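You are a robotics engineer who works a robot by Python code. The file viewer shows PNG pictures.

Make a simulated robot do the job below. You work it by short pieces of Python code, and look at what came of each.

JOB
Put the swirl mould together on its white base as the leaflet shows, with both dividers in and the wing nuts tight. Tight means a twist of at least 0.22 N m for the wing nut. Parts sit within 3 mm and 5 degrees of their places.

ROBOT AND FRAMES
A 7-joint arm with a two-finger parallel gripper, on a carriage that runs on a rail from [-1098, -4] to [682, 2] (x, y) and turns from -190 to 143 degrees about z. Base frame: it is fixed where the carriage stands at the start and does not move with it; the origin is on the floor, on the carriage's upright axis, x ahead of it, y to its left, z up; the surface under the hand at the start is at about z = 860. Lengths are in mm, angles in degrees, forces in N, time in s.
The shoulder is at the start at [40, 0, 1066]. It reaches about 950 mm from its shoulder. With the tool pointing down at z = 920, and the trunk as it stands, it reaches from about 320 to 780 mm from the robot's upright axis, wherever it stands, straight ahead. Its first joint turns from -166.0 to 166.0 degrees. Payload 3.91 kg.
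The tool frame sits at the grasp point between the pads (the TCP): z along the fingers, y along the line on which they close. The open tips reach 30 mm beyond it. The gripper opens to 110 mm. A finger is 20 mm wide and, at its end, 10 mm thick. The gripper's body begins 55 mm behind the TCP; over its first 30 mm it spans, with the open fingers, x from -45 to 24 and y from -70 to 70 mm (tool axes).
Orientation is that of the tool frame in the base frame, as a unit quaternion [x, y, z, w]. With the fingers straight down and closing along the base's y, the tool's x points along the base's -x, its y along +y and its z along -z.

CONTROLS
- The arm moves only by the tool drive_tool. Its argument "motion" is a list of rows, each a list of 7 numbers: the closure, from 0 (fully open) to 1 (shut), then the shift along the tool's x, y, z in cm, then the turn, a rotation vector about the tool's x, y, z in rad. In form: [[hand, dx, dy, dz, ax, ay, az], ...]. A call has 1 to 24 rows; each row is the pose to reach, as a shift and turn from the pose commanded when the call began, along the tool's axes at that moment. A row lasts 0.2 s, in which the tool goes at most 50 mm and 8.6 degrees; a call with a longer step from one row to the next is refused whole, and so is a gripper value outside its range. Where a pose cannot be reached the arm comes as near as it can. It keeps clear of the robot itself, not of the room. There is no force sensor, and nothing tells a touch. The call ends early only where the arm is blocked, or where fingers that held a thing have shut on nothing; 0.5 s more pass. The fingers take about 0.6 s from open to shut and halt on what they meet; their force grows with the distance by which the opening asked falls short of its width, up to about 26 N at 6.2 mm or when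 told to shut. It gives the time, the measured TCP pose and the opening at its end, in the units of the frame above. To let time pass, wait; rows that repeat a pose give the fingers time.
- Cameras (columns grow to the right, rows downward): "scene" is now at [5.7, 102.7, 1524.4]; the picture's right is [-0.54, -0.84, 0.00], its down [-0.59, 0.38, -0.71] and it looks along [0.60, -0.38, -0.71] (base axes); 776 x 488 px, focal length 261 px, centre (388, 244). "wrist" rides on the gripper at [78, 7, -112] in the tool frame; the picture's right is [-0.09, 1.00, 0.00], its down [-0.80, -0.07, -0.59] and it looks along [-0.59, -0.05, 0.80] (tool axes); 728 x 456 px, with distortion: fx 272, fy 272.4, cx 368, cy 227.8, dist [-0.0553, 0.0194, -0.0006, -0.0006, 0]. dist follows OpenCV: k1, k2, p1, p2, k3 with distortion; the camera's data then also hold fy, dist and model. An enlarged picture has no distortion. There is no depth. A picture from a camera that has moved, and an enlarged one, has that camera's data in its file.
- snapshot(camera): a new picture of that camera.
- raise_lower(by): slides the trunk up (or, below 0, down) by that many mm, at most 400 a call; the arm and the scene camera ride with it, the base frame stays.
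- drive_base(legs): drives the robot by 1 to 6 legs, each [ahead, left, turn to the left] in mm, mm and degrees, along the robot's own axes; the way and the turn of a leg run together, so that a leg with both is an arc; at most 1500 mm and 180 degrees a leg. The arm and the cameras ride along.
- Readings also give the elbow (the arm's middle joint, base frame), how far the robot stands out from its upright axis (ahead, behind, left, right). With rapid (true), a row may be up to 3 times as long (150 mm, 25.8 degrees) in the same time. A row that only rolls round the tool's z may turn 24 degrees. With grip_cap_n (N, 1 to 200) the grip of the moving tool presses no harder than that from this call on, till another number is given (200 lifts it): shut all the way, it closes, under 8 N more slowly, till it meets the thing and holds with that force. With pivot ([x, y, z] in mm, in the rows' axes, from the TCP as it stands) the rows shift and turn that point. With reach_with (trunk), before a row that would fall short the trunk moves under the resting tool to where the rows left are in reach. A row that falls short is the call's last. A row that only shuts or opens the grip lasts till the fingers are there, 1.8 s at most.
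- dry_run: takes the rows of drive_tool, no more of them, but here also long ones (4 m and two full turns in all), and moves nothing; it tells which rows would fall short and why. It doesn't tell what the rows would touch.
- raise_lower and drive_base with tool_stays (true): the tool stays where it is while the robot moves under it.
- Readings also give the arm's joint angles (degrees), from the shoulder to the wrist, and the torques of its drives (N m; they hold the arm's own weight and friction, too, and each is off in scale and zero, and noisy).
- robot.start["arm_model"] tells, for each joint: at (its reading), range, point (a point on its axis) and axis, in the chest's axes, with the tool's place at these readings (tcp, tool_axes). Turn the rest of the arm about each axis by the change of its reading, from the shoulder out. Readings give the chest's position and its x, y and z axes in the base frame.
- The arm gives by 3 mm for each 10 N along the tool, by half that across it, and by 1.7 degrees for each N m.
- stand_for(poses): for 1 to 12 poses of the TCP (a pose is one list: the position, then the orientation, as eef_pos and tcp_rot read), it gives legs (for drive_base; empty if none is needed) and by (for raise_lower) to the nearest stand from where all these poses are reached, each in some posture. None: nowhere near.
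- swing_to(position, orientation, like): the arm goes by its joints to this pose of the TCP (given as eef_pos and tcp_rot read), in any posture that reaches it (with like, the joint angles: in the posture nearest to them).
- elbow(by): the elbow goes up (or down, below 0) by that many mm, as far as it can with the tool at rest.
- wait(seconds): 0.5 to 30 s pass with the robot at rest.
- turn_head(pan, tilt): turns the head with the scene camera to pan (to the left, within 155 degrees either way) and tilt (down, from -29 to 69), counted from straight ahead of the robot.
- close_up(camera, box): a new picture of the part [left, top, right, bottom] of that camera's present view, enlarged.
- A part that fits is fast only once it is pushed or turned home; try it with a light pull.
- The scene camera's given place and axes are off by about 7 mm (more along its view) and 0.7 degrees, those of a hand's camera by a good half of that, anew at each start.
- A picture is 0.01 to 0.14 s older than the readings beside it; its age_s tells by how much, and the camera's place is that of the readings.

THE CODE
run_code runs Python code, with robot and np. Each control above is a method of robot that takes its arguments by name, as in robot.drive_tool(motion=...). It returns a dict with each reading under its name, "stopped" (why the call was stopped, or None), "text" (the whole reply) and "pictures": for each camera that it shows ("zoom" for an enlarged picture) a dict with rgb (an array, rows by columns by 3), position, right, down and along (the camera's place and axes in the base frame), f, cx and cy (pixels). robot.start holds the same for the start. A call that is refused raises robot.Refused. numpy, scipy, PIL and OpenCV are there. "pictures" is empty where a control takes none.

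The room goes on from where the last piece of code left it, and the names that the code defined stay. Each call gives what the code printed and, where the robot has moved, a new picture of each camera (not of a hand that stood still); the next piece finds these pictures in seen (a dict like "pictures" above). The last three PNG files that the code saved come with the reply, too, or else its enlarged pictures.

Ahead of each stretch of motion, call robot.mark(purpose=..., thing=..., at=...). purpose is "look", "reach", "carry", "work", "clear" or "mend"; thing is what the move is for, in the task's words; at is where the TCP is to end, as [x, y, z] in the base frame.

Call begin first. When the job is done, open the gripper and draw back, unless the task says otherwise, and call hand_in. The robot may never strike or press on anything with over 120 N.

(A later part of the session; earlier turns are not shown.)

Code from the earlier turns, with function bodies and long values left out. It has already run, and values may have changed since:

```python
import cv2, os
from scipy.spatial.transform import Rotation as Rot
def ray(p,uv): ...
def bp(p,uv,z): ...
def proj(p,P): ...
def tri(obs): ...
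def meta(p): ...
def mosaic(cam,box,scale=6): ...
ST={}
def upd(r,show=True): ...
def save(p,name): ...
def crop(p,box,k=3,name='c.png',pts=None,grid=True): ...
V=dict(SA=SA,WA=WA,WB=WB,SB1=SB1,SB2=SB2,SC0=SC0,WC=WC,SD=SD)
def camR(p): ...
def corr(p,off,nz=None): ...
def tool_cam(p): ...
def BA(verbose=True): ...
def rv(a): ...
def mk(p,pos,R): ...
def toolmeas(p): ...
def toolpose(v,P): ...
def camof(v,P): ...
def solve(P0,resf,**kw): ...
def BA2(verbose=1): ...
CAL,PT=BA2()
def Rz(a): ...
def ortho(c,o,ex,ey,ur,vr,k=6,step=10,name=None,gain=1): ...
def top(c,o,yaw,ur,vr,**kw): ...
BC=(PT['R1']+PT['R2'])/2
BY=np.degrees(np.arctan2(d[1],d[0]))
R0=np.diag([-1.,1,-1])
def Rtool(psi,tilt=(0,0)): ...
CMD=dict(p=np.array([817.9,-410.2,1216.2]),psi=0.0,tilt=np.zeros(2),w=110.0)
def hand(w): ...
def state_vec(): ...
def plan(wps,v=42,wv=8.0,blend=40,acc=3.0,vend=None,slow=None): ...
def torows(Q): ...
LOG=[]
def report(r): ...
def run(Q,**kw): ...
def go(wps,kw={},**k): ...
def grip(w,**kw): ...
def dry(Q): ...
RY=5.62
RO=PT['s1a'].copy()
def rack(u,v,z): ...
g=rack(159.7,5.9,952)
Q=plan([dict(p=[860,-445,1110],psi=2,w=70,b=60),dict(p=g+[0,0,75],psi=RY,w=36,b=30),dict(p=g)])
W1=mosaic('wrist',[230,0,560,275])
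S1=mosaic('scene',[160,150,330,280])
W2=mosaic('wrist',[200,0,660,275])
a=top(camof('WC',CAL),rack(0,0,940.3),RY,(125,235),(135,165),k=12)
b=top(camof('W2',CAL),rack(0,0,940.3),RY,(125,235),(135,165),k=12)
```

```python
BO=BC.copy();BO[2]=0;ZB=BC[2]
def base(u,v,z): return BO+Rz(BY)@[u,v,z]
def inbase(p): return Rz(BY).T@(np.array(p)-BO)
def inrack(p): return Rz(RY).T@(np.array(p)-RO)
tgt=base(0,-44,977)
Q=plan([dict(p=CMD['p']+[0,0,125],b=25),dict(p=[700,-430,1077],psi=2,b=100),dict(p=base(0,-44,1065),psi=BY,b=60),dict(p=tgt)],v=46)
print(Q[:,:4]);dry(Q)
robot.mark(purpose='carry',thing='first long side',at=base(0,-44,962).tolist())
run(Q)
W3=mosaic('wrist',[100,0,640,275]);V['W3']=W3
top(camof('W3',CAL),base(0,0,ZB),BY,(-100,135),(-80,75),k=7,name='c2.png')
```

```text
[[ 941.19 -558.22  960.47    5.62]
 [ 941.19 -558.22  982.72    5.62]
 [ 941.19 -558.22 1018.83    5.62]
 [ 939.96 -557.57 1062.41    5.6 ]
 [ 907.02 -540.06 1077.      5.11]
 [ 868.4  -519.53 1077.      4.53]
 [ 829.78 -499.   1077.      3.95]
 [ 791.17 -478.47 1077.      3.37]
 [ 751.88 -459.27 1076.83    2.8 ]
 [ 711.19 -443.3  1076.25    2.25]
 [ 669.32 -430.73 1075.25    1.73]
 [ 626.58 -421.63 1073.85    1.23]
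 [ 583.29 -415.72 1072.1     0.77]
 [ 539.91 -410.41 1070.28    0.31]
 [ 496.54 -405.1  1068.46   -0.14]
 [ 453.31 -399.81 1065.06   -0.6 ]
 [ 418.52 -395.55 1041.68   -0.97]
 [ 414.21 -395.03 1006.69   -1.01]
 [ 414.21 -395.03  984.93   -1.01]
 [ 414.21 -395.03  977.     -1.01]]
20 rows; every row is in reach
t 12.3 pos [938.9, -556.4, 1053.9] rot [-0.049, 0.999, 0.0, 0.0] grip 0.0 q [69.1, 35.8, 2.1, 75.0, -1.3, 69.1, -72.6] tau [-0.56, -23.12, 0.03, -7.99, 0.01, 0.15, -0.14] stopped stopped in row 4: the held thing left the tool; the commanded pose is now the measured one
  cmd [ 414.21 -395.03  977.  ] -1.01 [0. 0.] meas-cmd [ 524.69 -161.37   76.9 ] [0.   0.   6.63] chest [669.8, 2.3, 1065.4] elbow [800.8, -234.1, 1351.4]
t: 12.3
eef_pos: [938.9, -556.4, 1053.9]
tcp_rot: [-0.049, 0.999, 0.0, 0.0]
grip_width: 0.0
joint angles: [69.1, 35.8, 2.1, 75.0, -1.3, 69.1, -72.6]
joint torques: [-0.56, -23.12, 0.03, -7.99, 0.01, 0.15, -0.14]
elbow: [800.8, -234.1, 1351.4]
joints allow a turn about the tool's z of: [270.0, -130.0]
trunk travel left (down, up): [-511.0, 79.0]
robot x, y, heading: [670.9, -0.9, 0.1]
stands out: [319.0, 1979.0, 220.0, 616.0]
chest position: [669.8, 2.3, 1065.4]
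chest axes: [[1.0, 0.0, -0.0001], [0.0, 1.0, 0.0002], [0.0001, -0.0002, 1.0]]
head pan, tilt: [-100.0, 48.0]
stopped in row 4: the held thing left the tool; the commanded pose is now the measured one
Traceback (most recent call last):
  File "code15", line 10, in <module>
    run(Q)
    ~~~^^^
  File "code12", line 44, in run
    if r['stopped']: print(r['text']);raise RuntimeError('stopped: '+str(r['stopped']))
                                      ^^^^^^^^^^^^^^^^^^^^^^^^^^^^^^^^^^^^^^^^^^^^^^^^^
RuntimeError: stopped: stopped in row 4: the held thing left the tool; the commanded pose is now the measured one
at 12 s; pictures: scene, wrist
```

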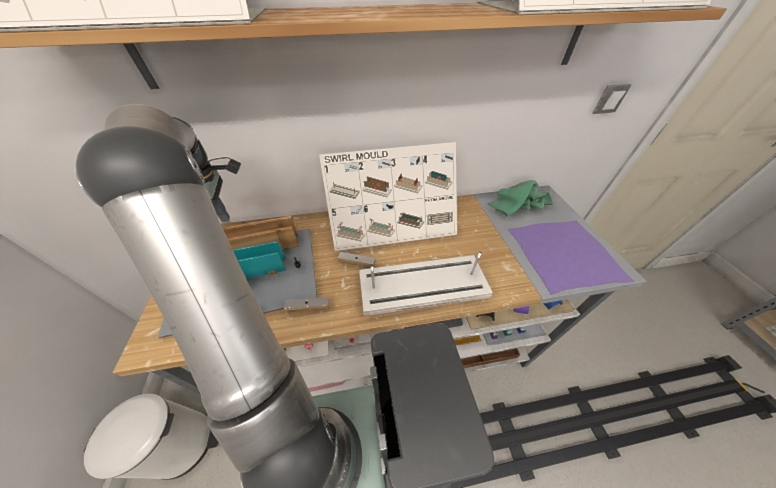

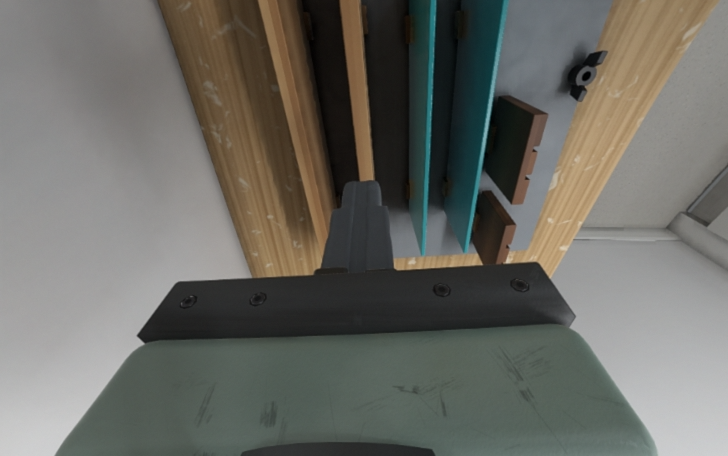

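```python
def sync(r=None):
    r=r or ST;Rm=Rot.from_quat(r['tcp_rot']).as_matrix()@R0.T
    psi=np.degrees(np.arctan2(Rm[1,0]-Rm[0,1],Rm[0,0]+Rm[1,1]))
    q=r['joint angles'];est=-(q[0]+q[6]);psi+=360*round((est-psi)/360)
    CMD.update(p=np.array(r['eef_pos'],float),psi=float(psi),tilt=np.degrees(Rot.from_matrix(Rm@Rz(-psi)).as_rotvec())[:2])
sync();print(CMD)
def run(Q,**kw):
    Q=np.atleast_2d(Q);n=int(np.ceil(len(Q)/24))
    for part in np.array_split(Q,n):
        r=robot.drive_tool(motion=torows(part),**kw);q=part[-1]
        CMD.update(p=q[:3].copy(),psi=float(q[3]),tilt=q[4:6].copy(),w=float(q[6]))
        report(r)
        if r['stopped']: print(r['text']);sync(r);raise RuntimeError('stopped: '+str(r['stopped']))
    return r
S3=mosaic('scene',[160,150,330,280]);V['S3']=S3
save(np.hstack([S1['rgb'][300:,400:],S3['rgb'][300:,400:]]),'c1.png')
top(camof('W3',CAL),rack(0,0,950.3),RY,(60,310),(-60,115),k=7,name='c2.png')
save(W3,'W3.png')
```

```text
{'p': array([ 938.9, -556.4, 1053.9]), 'psi': 5.616106125077528, 'tilt': array([0., 0.]), 'w': 0.0}
Traceback (most recent call last):
  File "code16", line 18, in <module>
    top(camof('W3',CAL),rack(0,0,950.3),RY,(60,310),(-60,115),k=7,name='c2.png')
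        ~~~~~^^^^^^^^^^
  File "code11", line 16, in camof
    p=V[v]
      ~^^^
KeyError: 'W3'
at 12 s; pictures: c1.png
```

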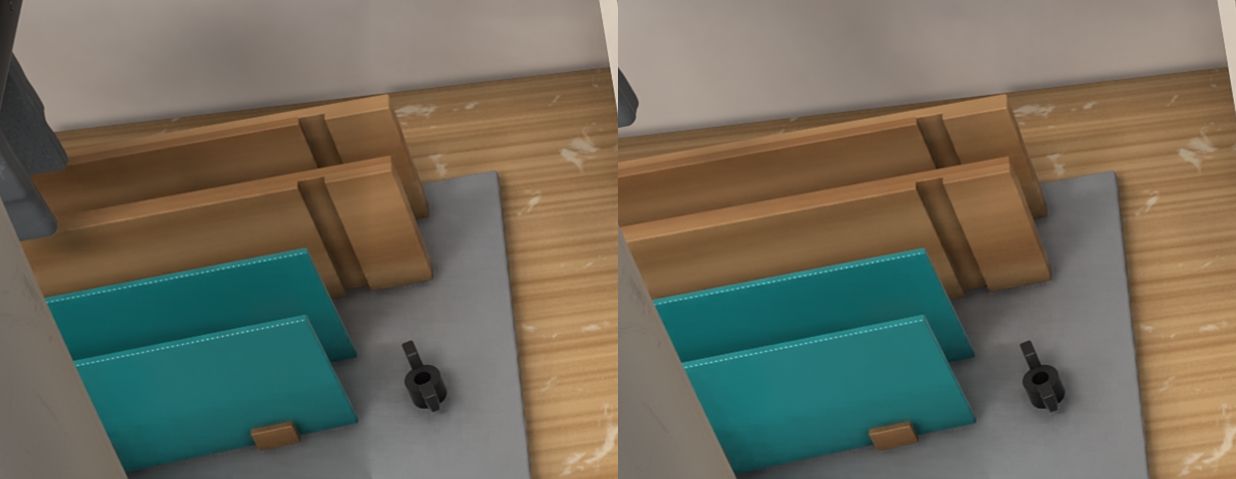

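View /workdir/runs/start0/W3.png

```text
The path /workdir/runs/start0/W3.png does not exist. Please provide a valid path.
```

```python
W3=mosaic('wrist',[230,0,620,275]);V['W3']=W3
top(camof('W3',CAL),rack(0,0,950.3),RY,(60,310),(-60,115),k=7,name='c2.png',gain=1.5)
a=top(camof('W1',CAL),rack(0,0,876),RY,(55,105),(-12,24),k=12,gain=2)
b=top(camof('W2',CAL),rack(0,0,876),RY,(55,105),(-12,24),k=12,gain=2)
c=top(camof('W3',CAL),rack(0,0,876),RY,(55,105),(-12,24),k=12,gain=2)
save(np.hstack([a,b,c]),'c1.png')
print(W2['rgb'].shape,W2['cx'],W2['cy'])
crop(W2,[W2['cx']-400,W2['cy']-450,W2['cx']+350,W2['cy']+280],1.5,'c3.png')
```

```text
(1718, 2887, 3) 1059.360827476462 1418.7471855274289
at 12 s; pictures: c2.png, c1.png, c3.png
```

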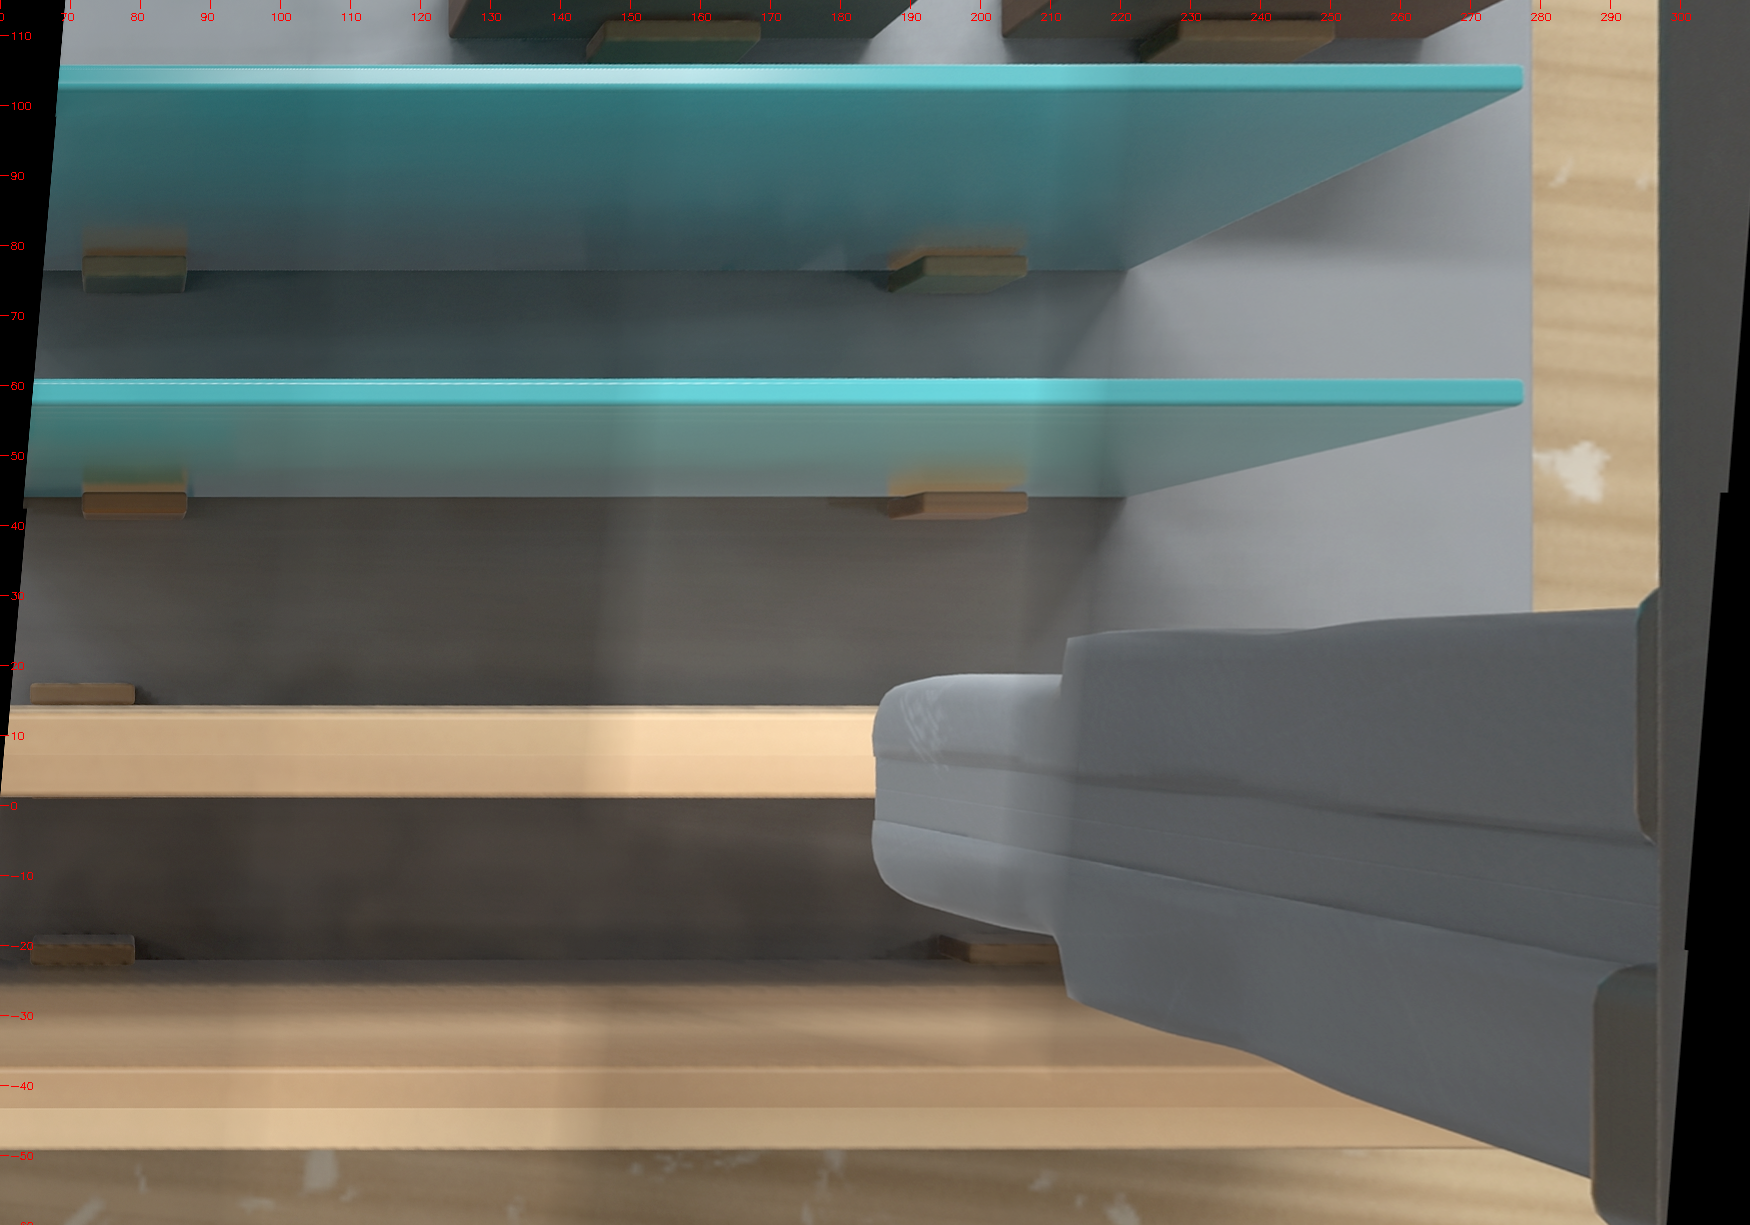

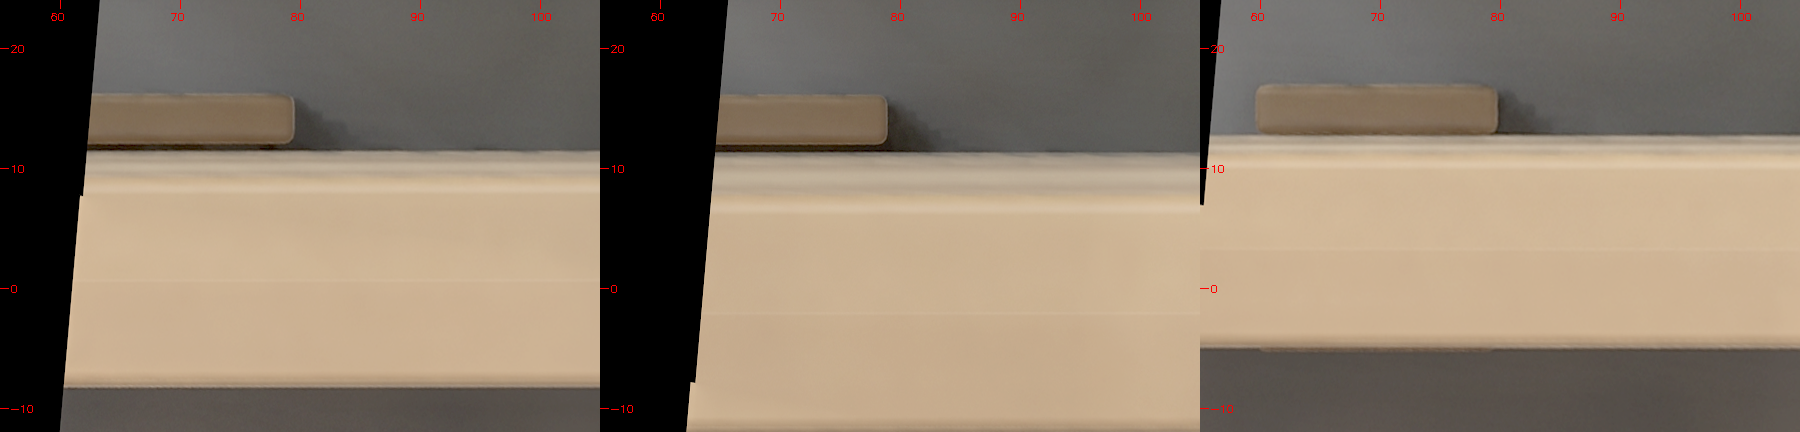

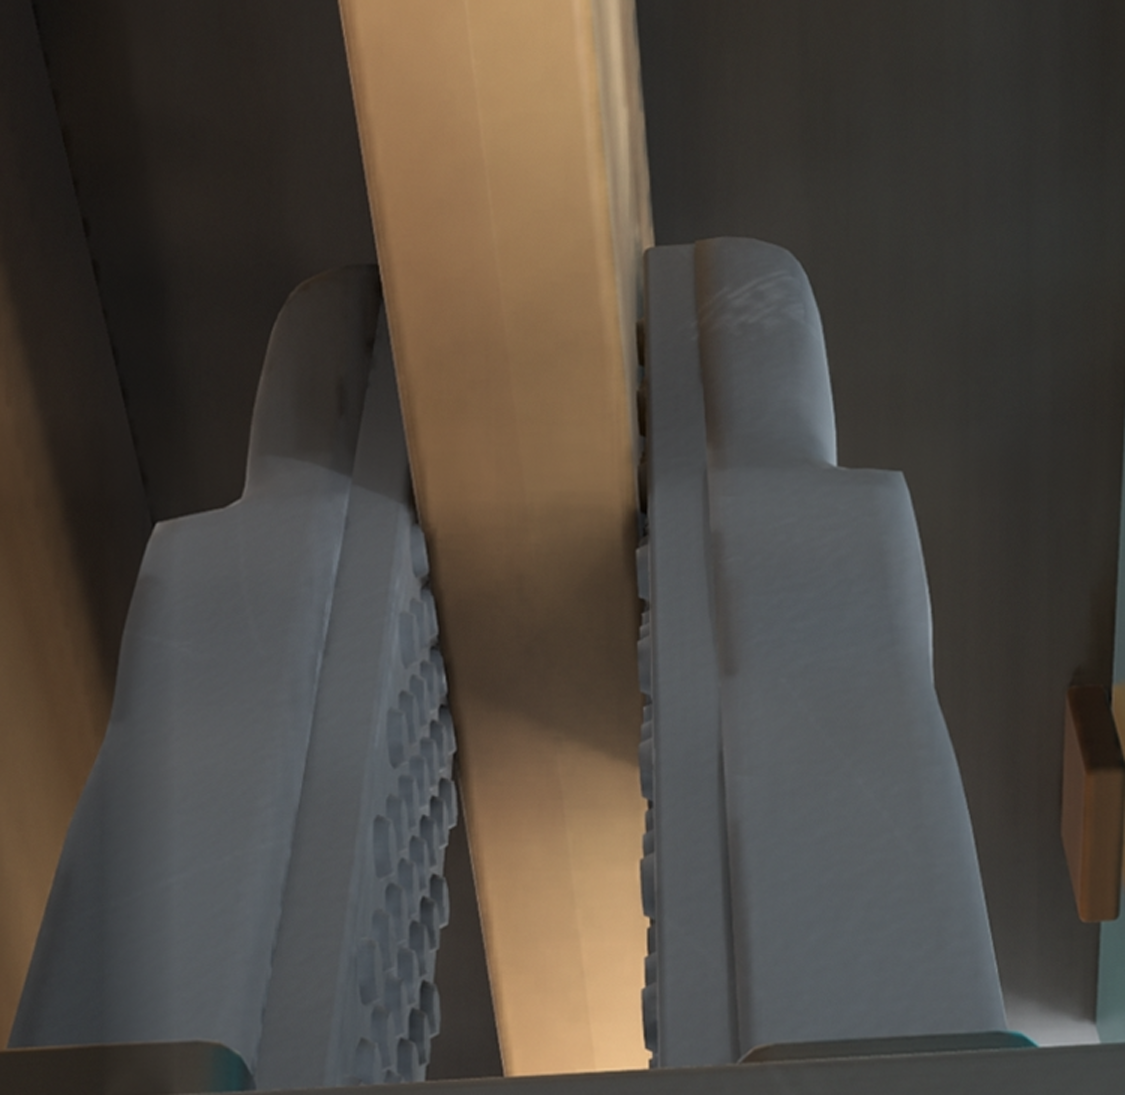

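```python
print(Q[:,6]);print(inrack(toolpose('W3',CAL)[0]),inrack(CMD['p']))
g=rack(159.7,6.6,944)
robot.mark(purpose='mend',thing='first long side',at=g.tolist())
go([dict(p=rack(159.7,6.6,1025),psi=RY,w=36,b=5),dict(p=g)],v=32)
W4=mosaic('wrist',[200,0,680,275]);V['W4']=W4
a=top(camof('WC',CAL),rack(0,0,940.3),RY,(125,235),(135,165),k=12)
b=top(camof('W4',CAL),rack(0,0,940.3),RY,(125,235),(135,165),k=12)
save(np.vstack([a,b]),'c1.png')
top(camof('W4',CAL),rack(0,0,950.3),RY,(70,210),(-60,115),k=7,name='c2.png')
print(inrack(toolpose('W4',CAL)[0]))
```

```text
[0. 0. 0. 0. 0. 0. 0. 0. 0. 0. 0. 0. 0. 0. 0. 0. 0. 0. 0. 0.]
[ 157.43    8.23 1054.45] [ 157.57    7.64 1053.9 ]
t 14.2 pos [942.1, -556.1, 944.2] rot [-0.049, 0.999, 0.0, 0.0] grip 36.1 q [68.7, 42.8, 1.7, 81.3, -1.4, 55.9, -72.3] tau [-0.89, -24.18, -0.03, -7.38, -0.01, -0.05, -0.18] stopped None
  cmd [ 941.12 -557.23  944.  ] 5.62 [0. 0.] meas-cmd [0.98 1.13 0.2 ] [ 0.  0. -0.] chest [669.8, 2.4, 1065.5] elbow [817.6, -264.2, 1318.7]
[159.5    7.27 943.95]
at 14 s; pictures: scene, wrist, c1.png, c2.png
```

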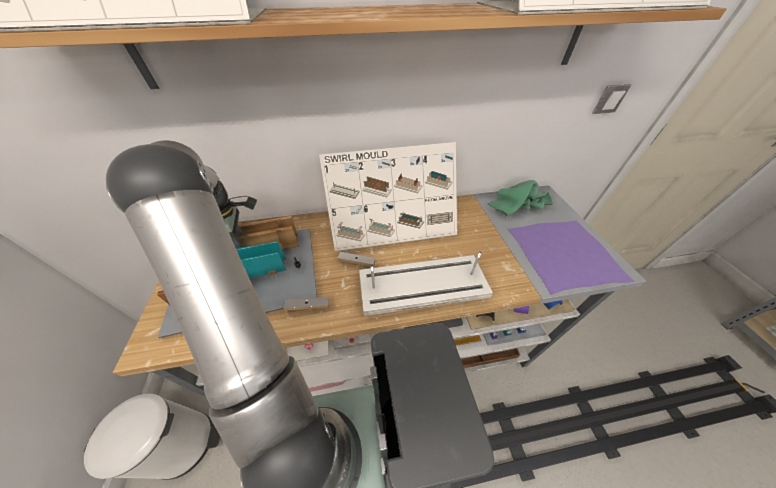

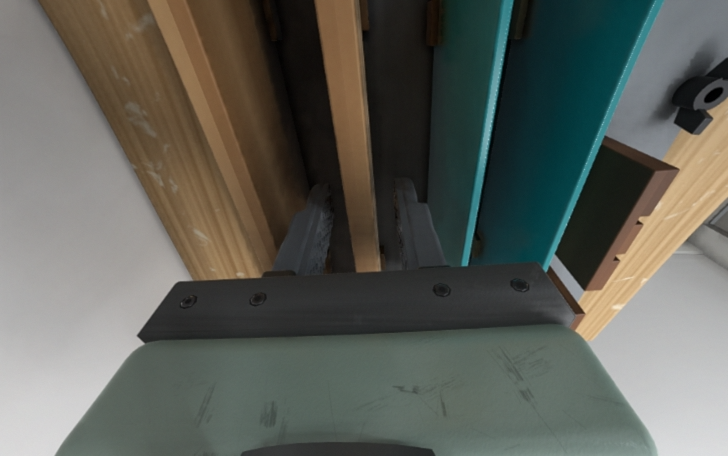

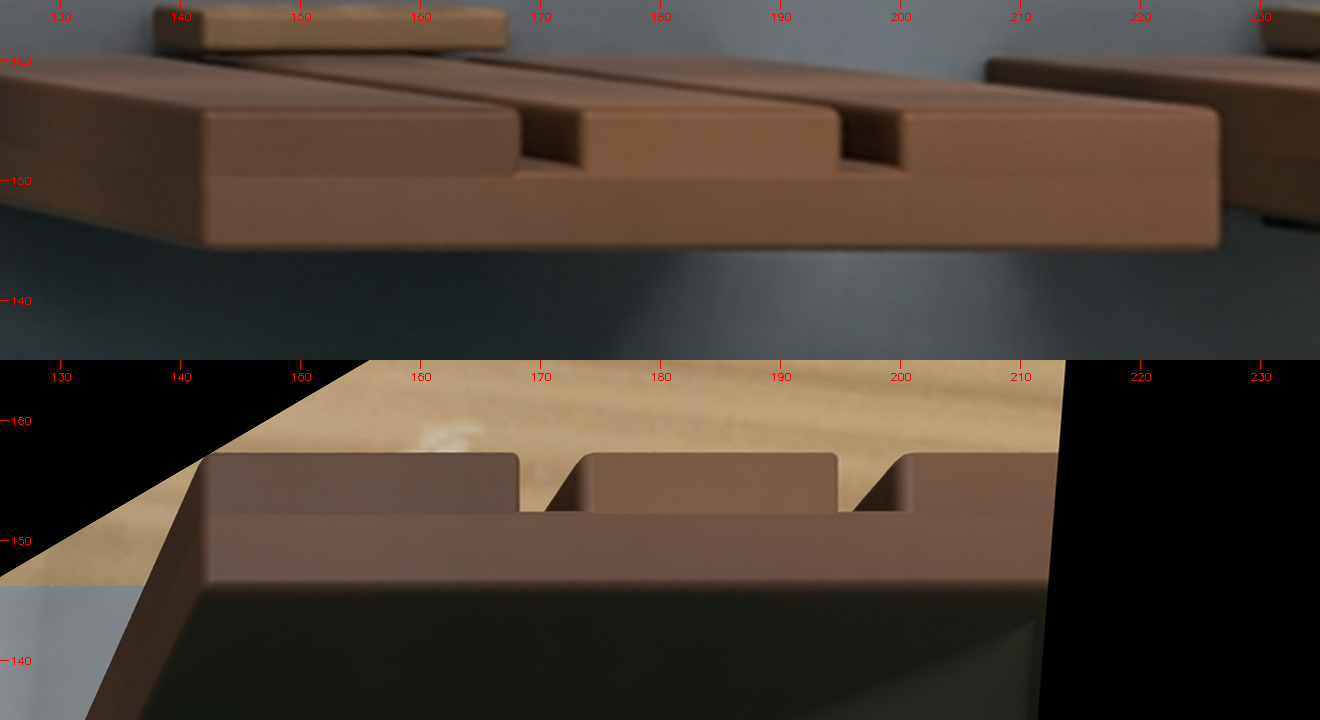

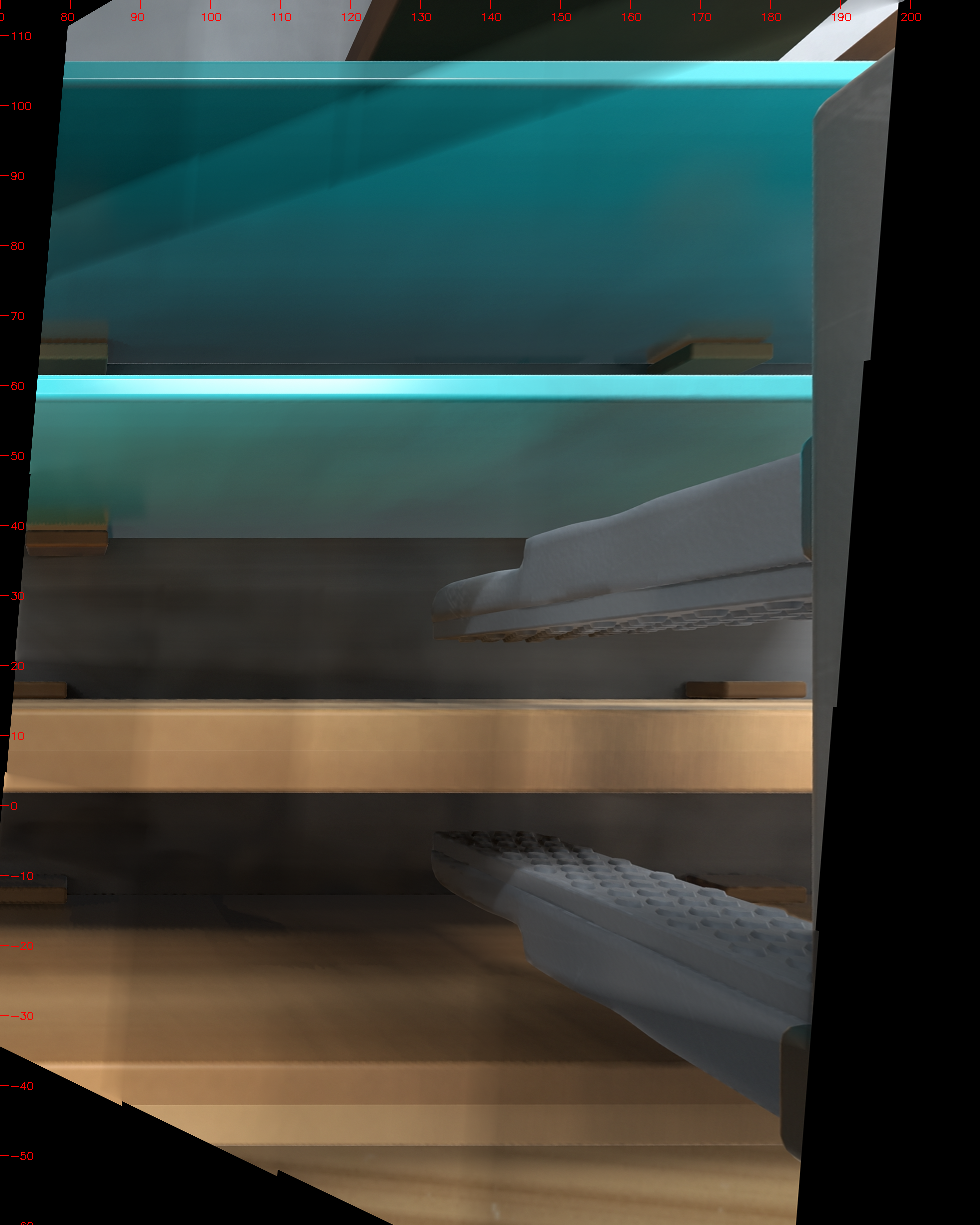

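```python
def gripw(w,n=2,**kw):
    q=state_vec();q[6]=w;return run([q]*n,**kw)
gripw(0,3,grip_cap_n=200)
robot.mark(purpose='carry',thing='first long side',at=base(0,-44,954).tolist())
go([dict(p=CMD['p']+[0,0,18])],v=5,acc=2)
W5=mosaic('wrist',[280,0,460,275]);V['W5']=W5
top(camof('W5',CAL),rack(0,0,968.3),RY,(70,210),(-20,35),k=10,name='c2.png')
```

```text
t 15.1 pos [942.1, -556.3, 944.2] rot [-0.049, 0.999, -0.001, 0.0] grip 11.8 q [68.7, 42.8, 1.7, 81.3, -1.4, 55.9, -72.3] tau [-0.77, -24.5, 0.31, -7.11, 0.05, 0.1, -0.11] stopped None
  cmd [ 941.12 -557.23  944.  ] 5.62 [0. 0.] meas-cmd [0.98 0.93 0.2 ] [-0.11 -0.01 -0.  ] chest [669.8, 2.5, 1065.5] elbow [817.6, -264.2, 1318.7]
t 16.5 pos [942.6, -557.7, 961.6] rot [-0.049, 0.999, 0.0, 0.0] grip 11.8 q [68.7, 41.4, 1.7, 80.7, -1.3, 57.9, -72.3] tau [-0.24, -25.07, 0.68, -8.07, 0.04, 0.11, -0.15] stopped None
  cmd [ 941.12 -557.23  962.  ] 5.62 [0. 0.] meas-cmd [ 1.48 -0.47 -0.4 ] [ 0.  0. -0.] chest [669.8, 2.4, 1065.5] elbow [810.7, -258.8, 1325.8]
at 17 s; pictures: scene, wrist, c2.png
```

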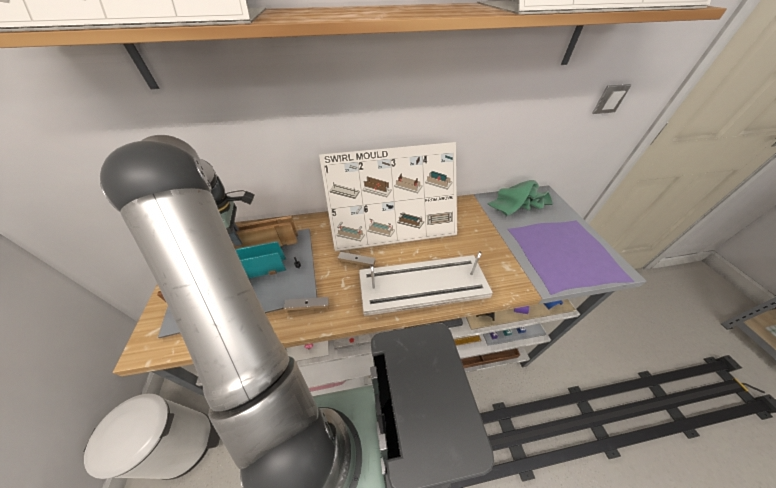

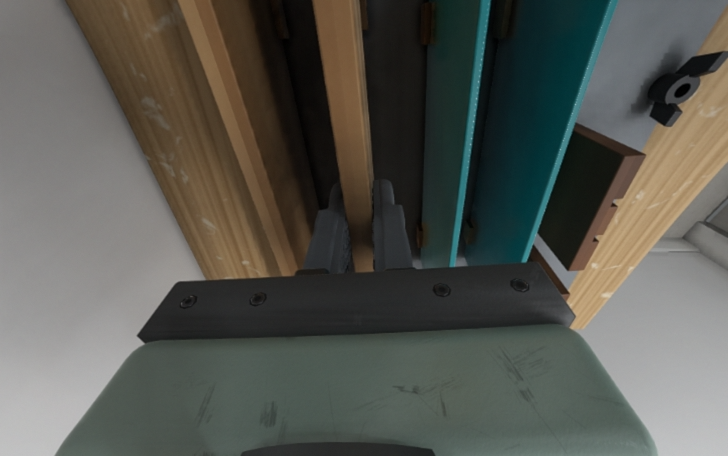

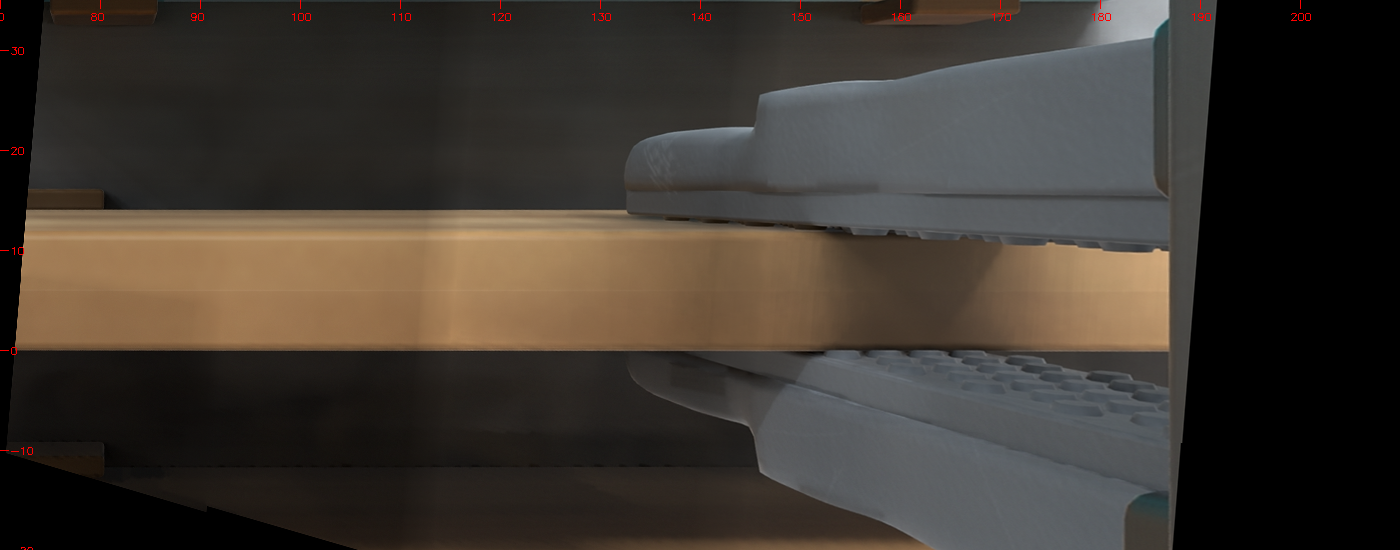

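```python
tgt=base(0,-44,969)
Q=plan([dict(p=CMD['p']+[0,0,105],b=25),dict(p=[700,-430,1067],psi=2,b=100),dict(p=base(0,-44,1057),psi=BY,b=60),dict(p=tgt)],v=38,acc=3.5)
print(len(Q));run(Q)
W6=mosaic('wrist',[100,0,640,275]);V['W6']=W6
top(camof('W6',CAL),base(0,0,ZB),BY,(-100,135),(-80,75),k=7,name='c2.png')
```

```text
23
t 21.5 pos [414.2, -395.0, 967.6] rot [0.01, 1.0, 0.0, 0.003] grip 11.8 q [114.9, 27.5, -15.1, 105.8, 9.6, 48.0, -133.8] tau [-0.74, -20.07, -0.96, -7.33, 0.02, 0.14, -0.11] stopped None
  cmd [ 414.21 -395.03  969.  ] -1.01 [0. 0.] meas-cmd [-0.01  0.03 -1.4 ] [-0.   -0.34 -0.13] chest [669.7, 2.4, 1065.7] elbow [612.2, -182.4, 1387.8]
at 22 s; pictures: scene, wrist, c2.png
```

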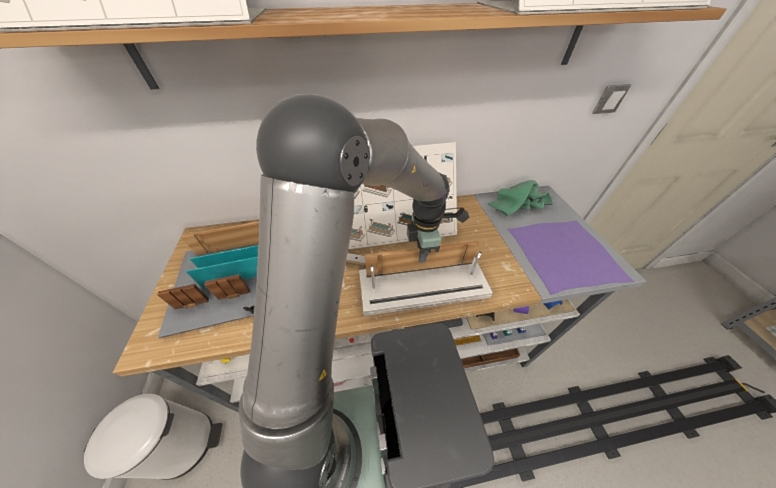

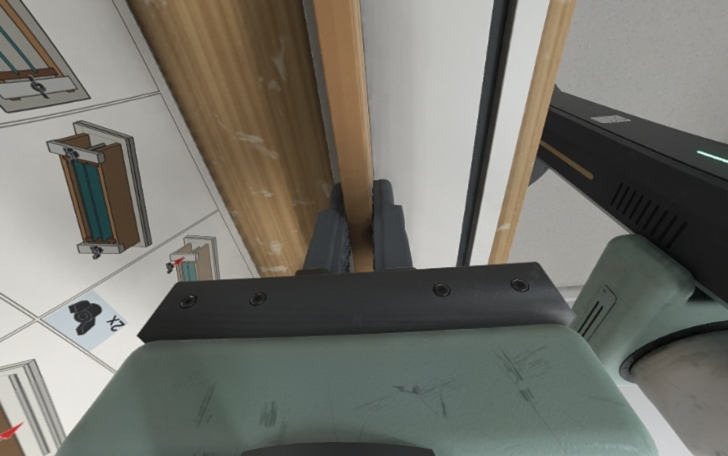

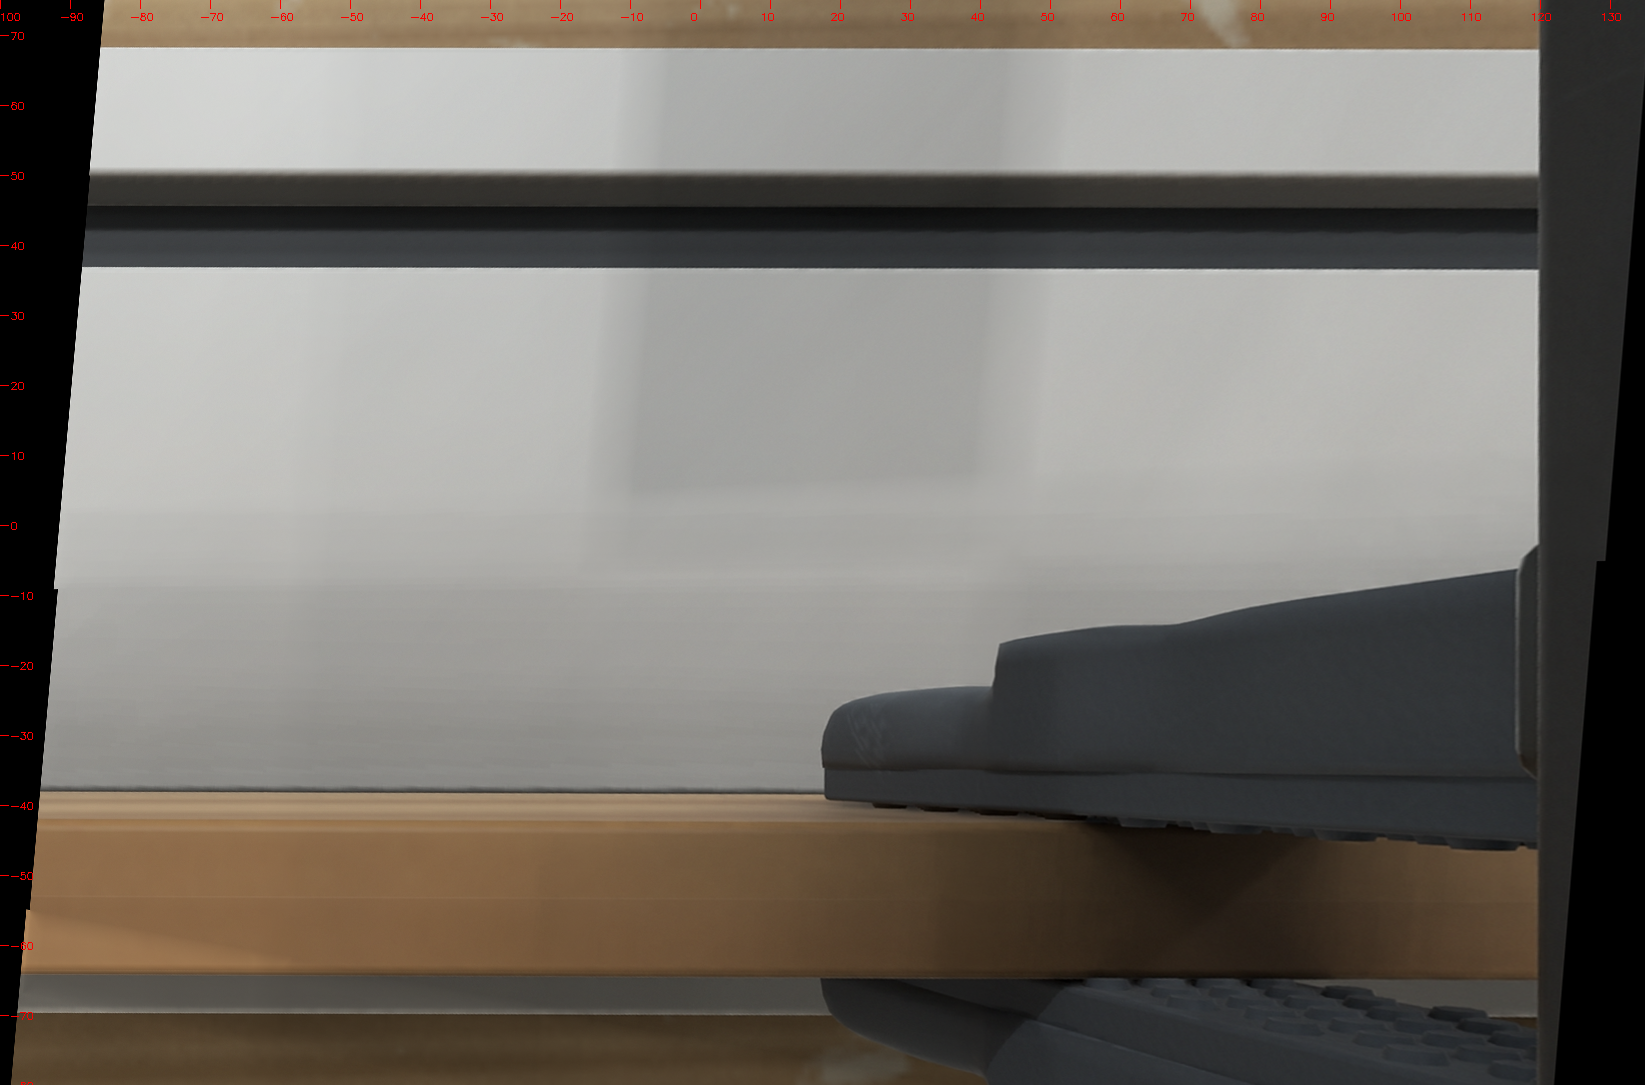

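```python
from scipy.ndimage import gaussian_filter1d
def profile(c,A,B,n,half=3,ds=.04,m=25):
    """mean colour across the line A-B, along direction n (mm)"""
    ss=np.arange(-half,half+ds/2,ds);A=np.array(A,float);B=np.array(B,float)
    Pn=(A+(B-A)*np.linspace(0,1,m)[:,None])[:,None,:]+ss[None,:,None]*np.array(n)
    uv=proj(c,Pn.reshape(-1,3)).astype(np.float32).reshape(m,-1,2)
    x0,y0=np.maximum(uv.reshape(-1,2).min(0).astype(int)-4,0);x1,y1=uv.reshape(-1,2).max(0).astype(int)+5
    sub=c['rgb'][y0:y1,x0:x1].astype(np.float32)
    if sub.size==0: return ss,np.zeros((len(ss),3))
    return ss,cv2.remap(sub,uv[...,0]-np.float32(x0),uv[...,1]-np.float32(y0),cv2.INTER_CUBIC).mean(0)
def peaks(c,A,B,n,half=3,k=3,sg=2):
    ss,pr=profile(c,A,B,n,half);gm=np.linalg.norm(gaussian_filter1d(pr,sg,axis=0,order=1),axis=1)/.04
    ii=[i for i in range(2,len(gm)-2) if gm[i]>gm[i-1] and gm[i]>=gm[i+1]];ii=sorted(ii,key=lambda i:-gm[i])[:k]
    return [(round(float(ss[i]+.04*.5*(gm[i-1]-gm[i+1])/(gm[i-1]-2*gm[i]+gm[i+1])),2),int(gm[i])) for i in ii]
EU,EV,EZ=Rz(BY).T
c=camof('W6',CAL)
for v0 in (-68.6,-37.4,37.4,68.6):
    for u in (-80,-35,5,110): print(v0,u,peaks(c,base(u-5,v0,ZB),base(u+5,v0,ZB),EV))
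S6=mosaic('scene',[350,215,500,320]);V['S6']=S6
cs=camof('S6',CAL);print(cs['position'],camof('SD',CAL)['position'])
def scam(p): 
    c=camof('SD',CAL);return mk(p,c['position'],camR(c))
save(S6,'c1.png')
a=ortho(scam(S6),base(0,-38,0),-EU,EZ,(-185,-100),(870,1000),k=8);b=ortho(scam(S6),base(0,-38,0),-EU,EZ,(100,185),(870,1000),k=8)
save(np.hstack([a,b]),'c2.png')
```

```text
-68.6 -80 [(-1.07, 520), (-0.82, 100), (-0.29, 69)]
-68.6 -35 [(-1.21, 422), (-0.93, 89), (-0.46, 63)]
-68.6 5 [(-1.34, 332), (-1.06, 90), (-0.59, 41)]
-68.6 110 [(-1.61, 73), (-0.15, 66), (-0.7, 34)]
-37.4 -80 [(-0.66, 585), (-0.38, 163), (-0.13, 147)]
-37.4 -35 [(-0.82, 599), (-0.51, 169), (-0.2, 151)]
-37.4 5 [(-0.98, 515), (-0.64, 187), (-0.28, 152)]
-37.4 110 [(1.57, 53), (0.6, 29), (1.18, 10)]
37.4 -80 [(-0.48, 1045), (-0.76, 31), (-1.32, 29)]
37.4 -35 [(-0.57, 927), (-0.86, 48), (-0.26, 35)]
37.4 5 [(-0.63, 770), (-0.95, 54), (-0.31, 48)]
37.4 110 [(-0.83, 746), (-1.22, 73), (-0.44, 65)]
68.6 -80 [(-0.3, 703), (-0.56, 64), (1.96, 14)]
68.6 -35 [(-0.37, 585), (-0.65, 56), (-1.02, 27)]
68.6 5 [(-0.42, 499), (-0.75, 42), (2.57, 12)]
68.6 110 [(-0.58, 518), (-0.97, 68), (-0.22, 48)]
[ 584.23   53.98 1509.85] [ 584.51   54.17 1509.62]
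at 22 s; pictures: c1.png, c2.png
```

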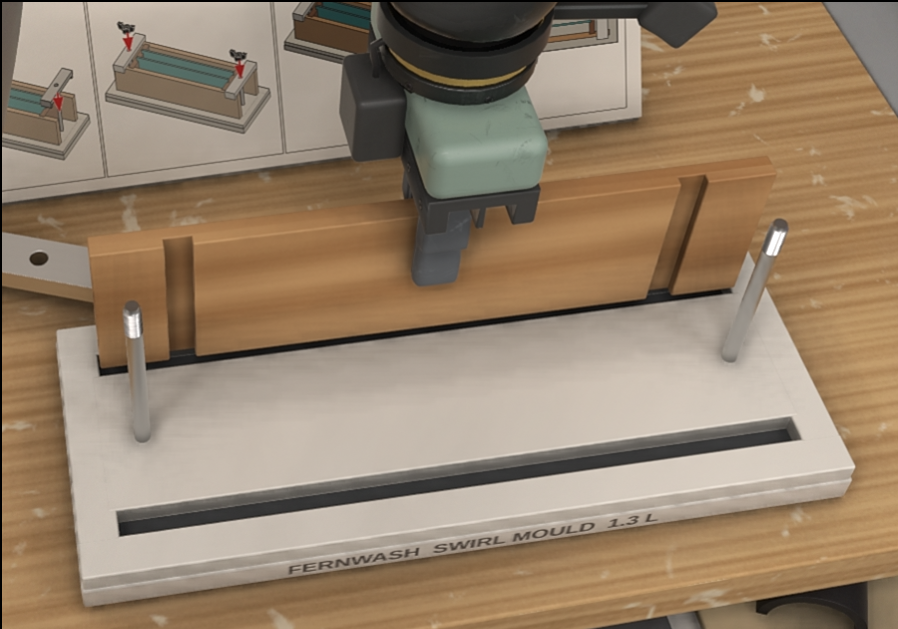

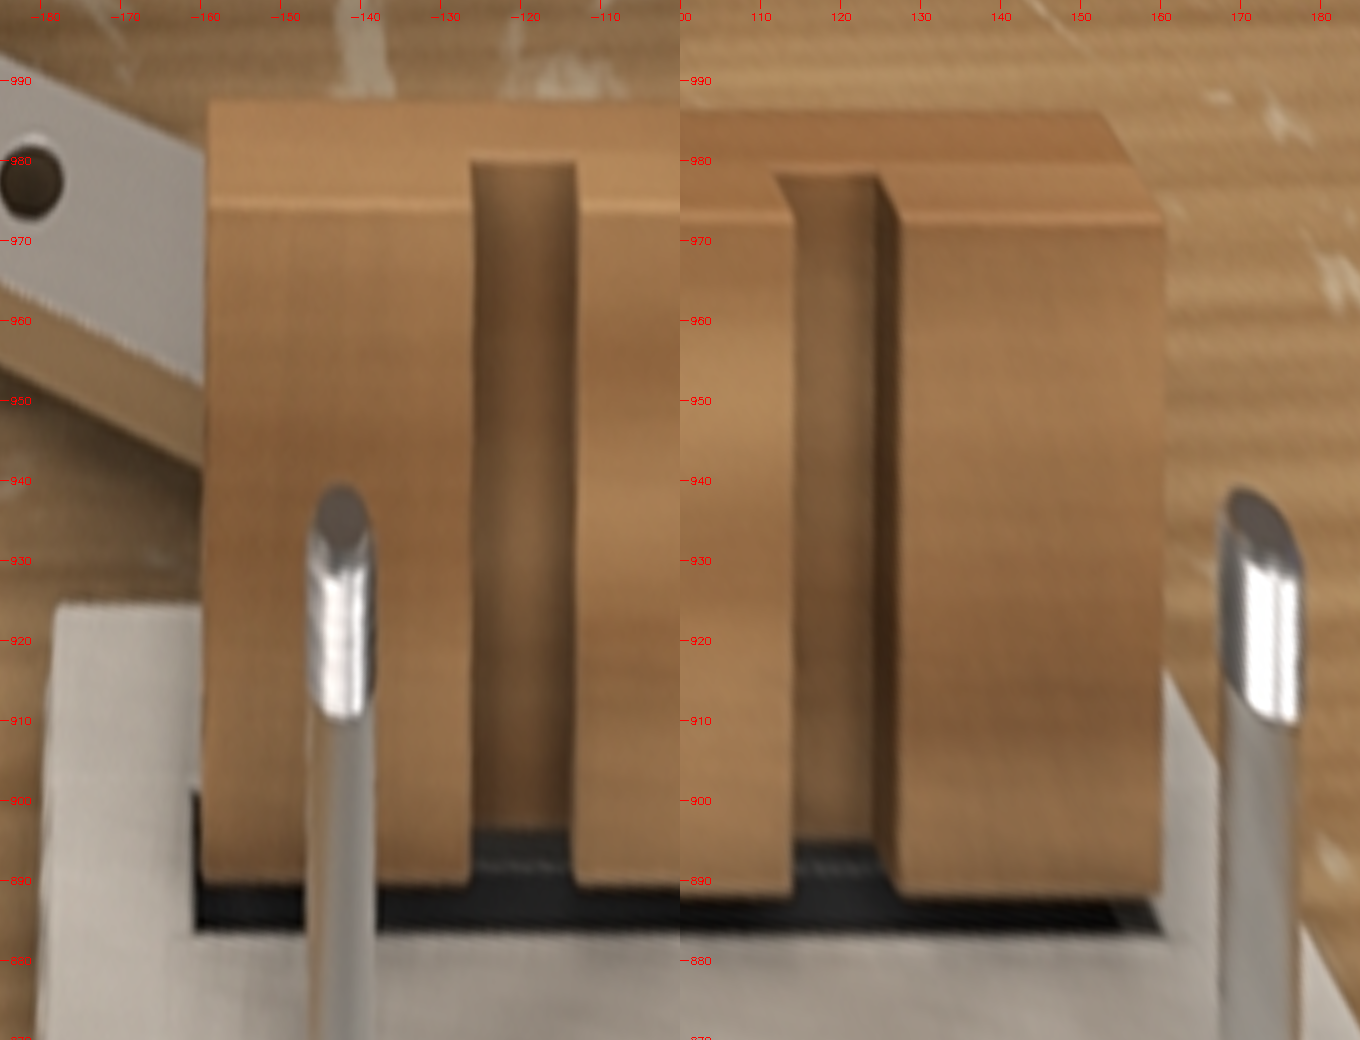

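```python
p1=CMD['p']+EU*.55-EV*.78
go([dict(p=p1+[0,0,-2.5],psi=BY+.05,tilt=[0,.3],b=1),dict(p=p1+[0,0,-9.5])],v=2.5,acc=1.5)
if ST['eef_pos'][2]-CMD['p'][2]<1.2:
    go([dict(p=p1+[0,0,-19.5])],v=4,acc=1.5)
def front(v0=-38,zr=(870,1000),name='c2.png',ur=(100,185)):
    S=mosaic('scene',[350,215,500,320])
    a=ortho(scam(S),base(0,v0,0),-EU,EZ,(-ur[1],-ur[0]),zr,k=8);b=ortho(scam(S),base(0,v0,0),-EU,EZ,ur,zr,k=8)
    save(S,'c1.png');save(np.hstack([a,b]),name);return S
S7=front()
```

```text
t 22.9 pos [415.1, -395.2, 959.8] rot [0.008, 1.0, 0.001, -0.003] grip 11.8 q [114.5, 28.2, -15.1, 106.3, 9.3, 46.6, -133.4] tau [-0.32, -20.34, -1.49, -7.02, 0.05, -0.14, -0.11] stopped None
  cmd [ 414.74 -395.82  959.5 ] -0.96 [0.  0.3] meas-cmd [0.36 0.62 0.3 ] [0.12 0.04 0.04] chest [669.8, 2.4, 1065.7] elbow [614.8, -185.7, 1383.9]
t 23.8 pos [416.2, -394.6, 957.8] rot [0.008, 1.0, 0.001, -0.007] grip 11.8 q [114.3, 28.4, -15.2, 106.5, 9.2, 45.9, -133.2] tau [1.32, -11.75, -1.6, -3.95, -0.11, -0.78, -0.1] stopped None
  cmd [ 414.74 -395.82  949.5 ] -0.96 [0.  0.3] meas-cmd [1.46 1.22 8.3 ] [0.12 0.5  0.04] chest [672.0, 3.6, 1065.9] elbow [613.0, -190.2, 1382.1]
at 24 s; pictures: scene, wrist, c1.png, c2.png
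```

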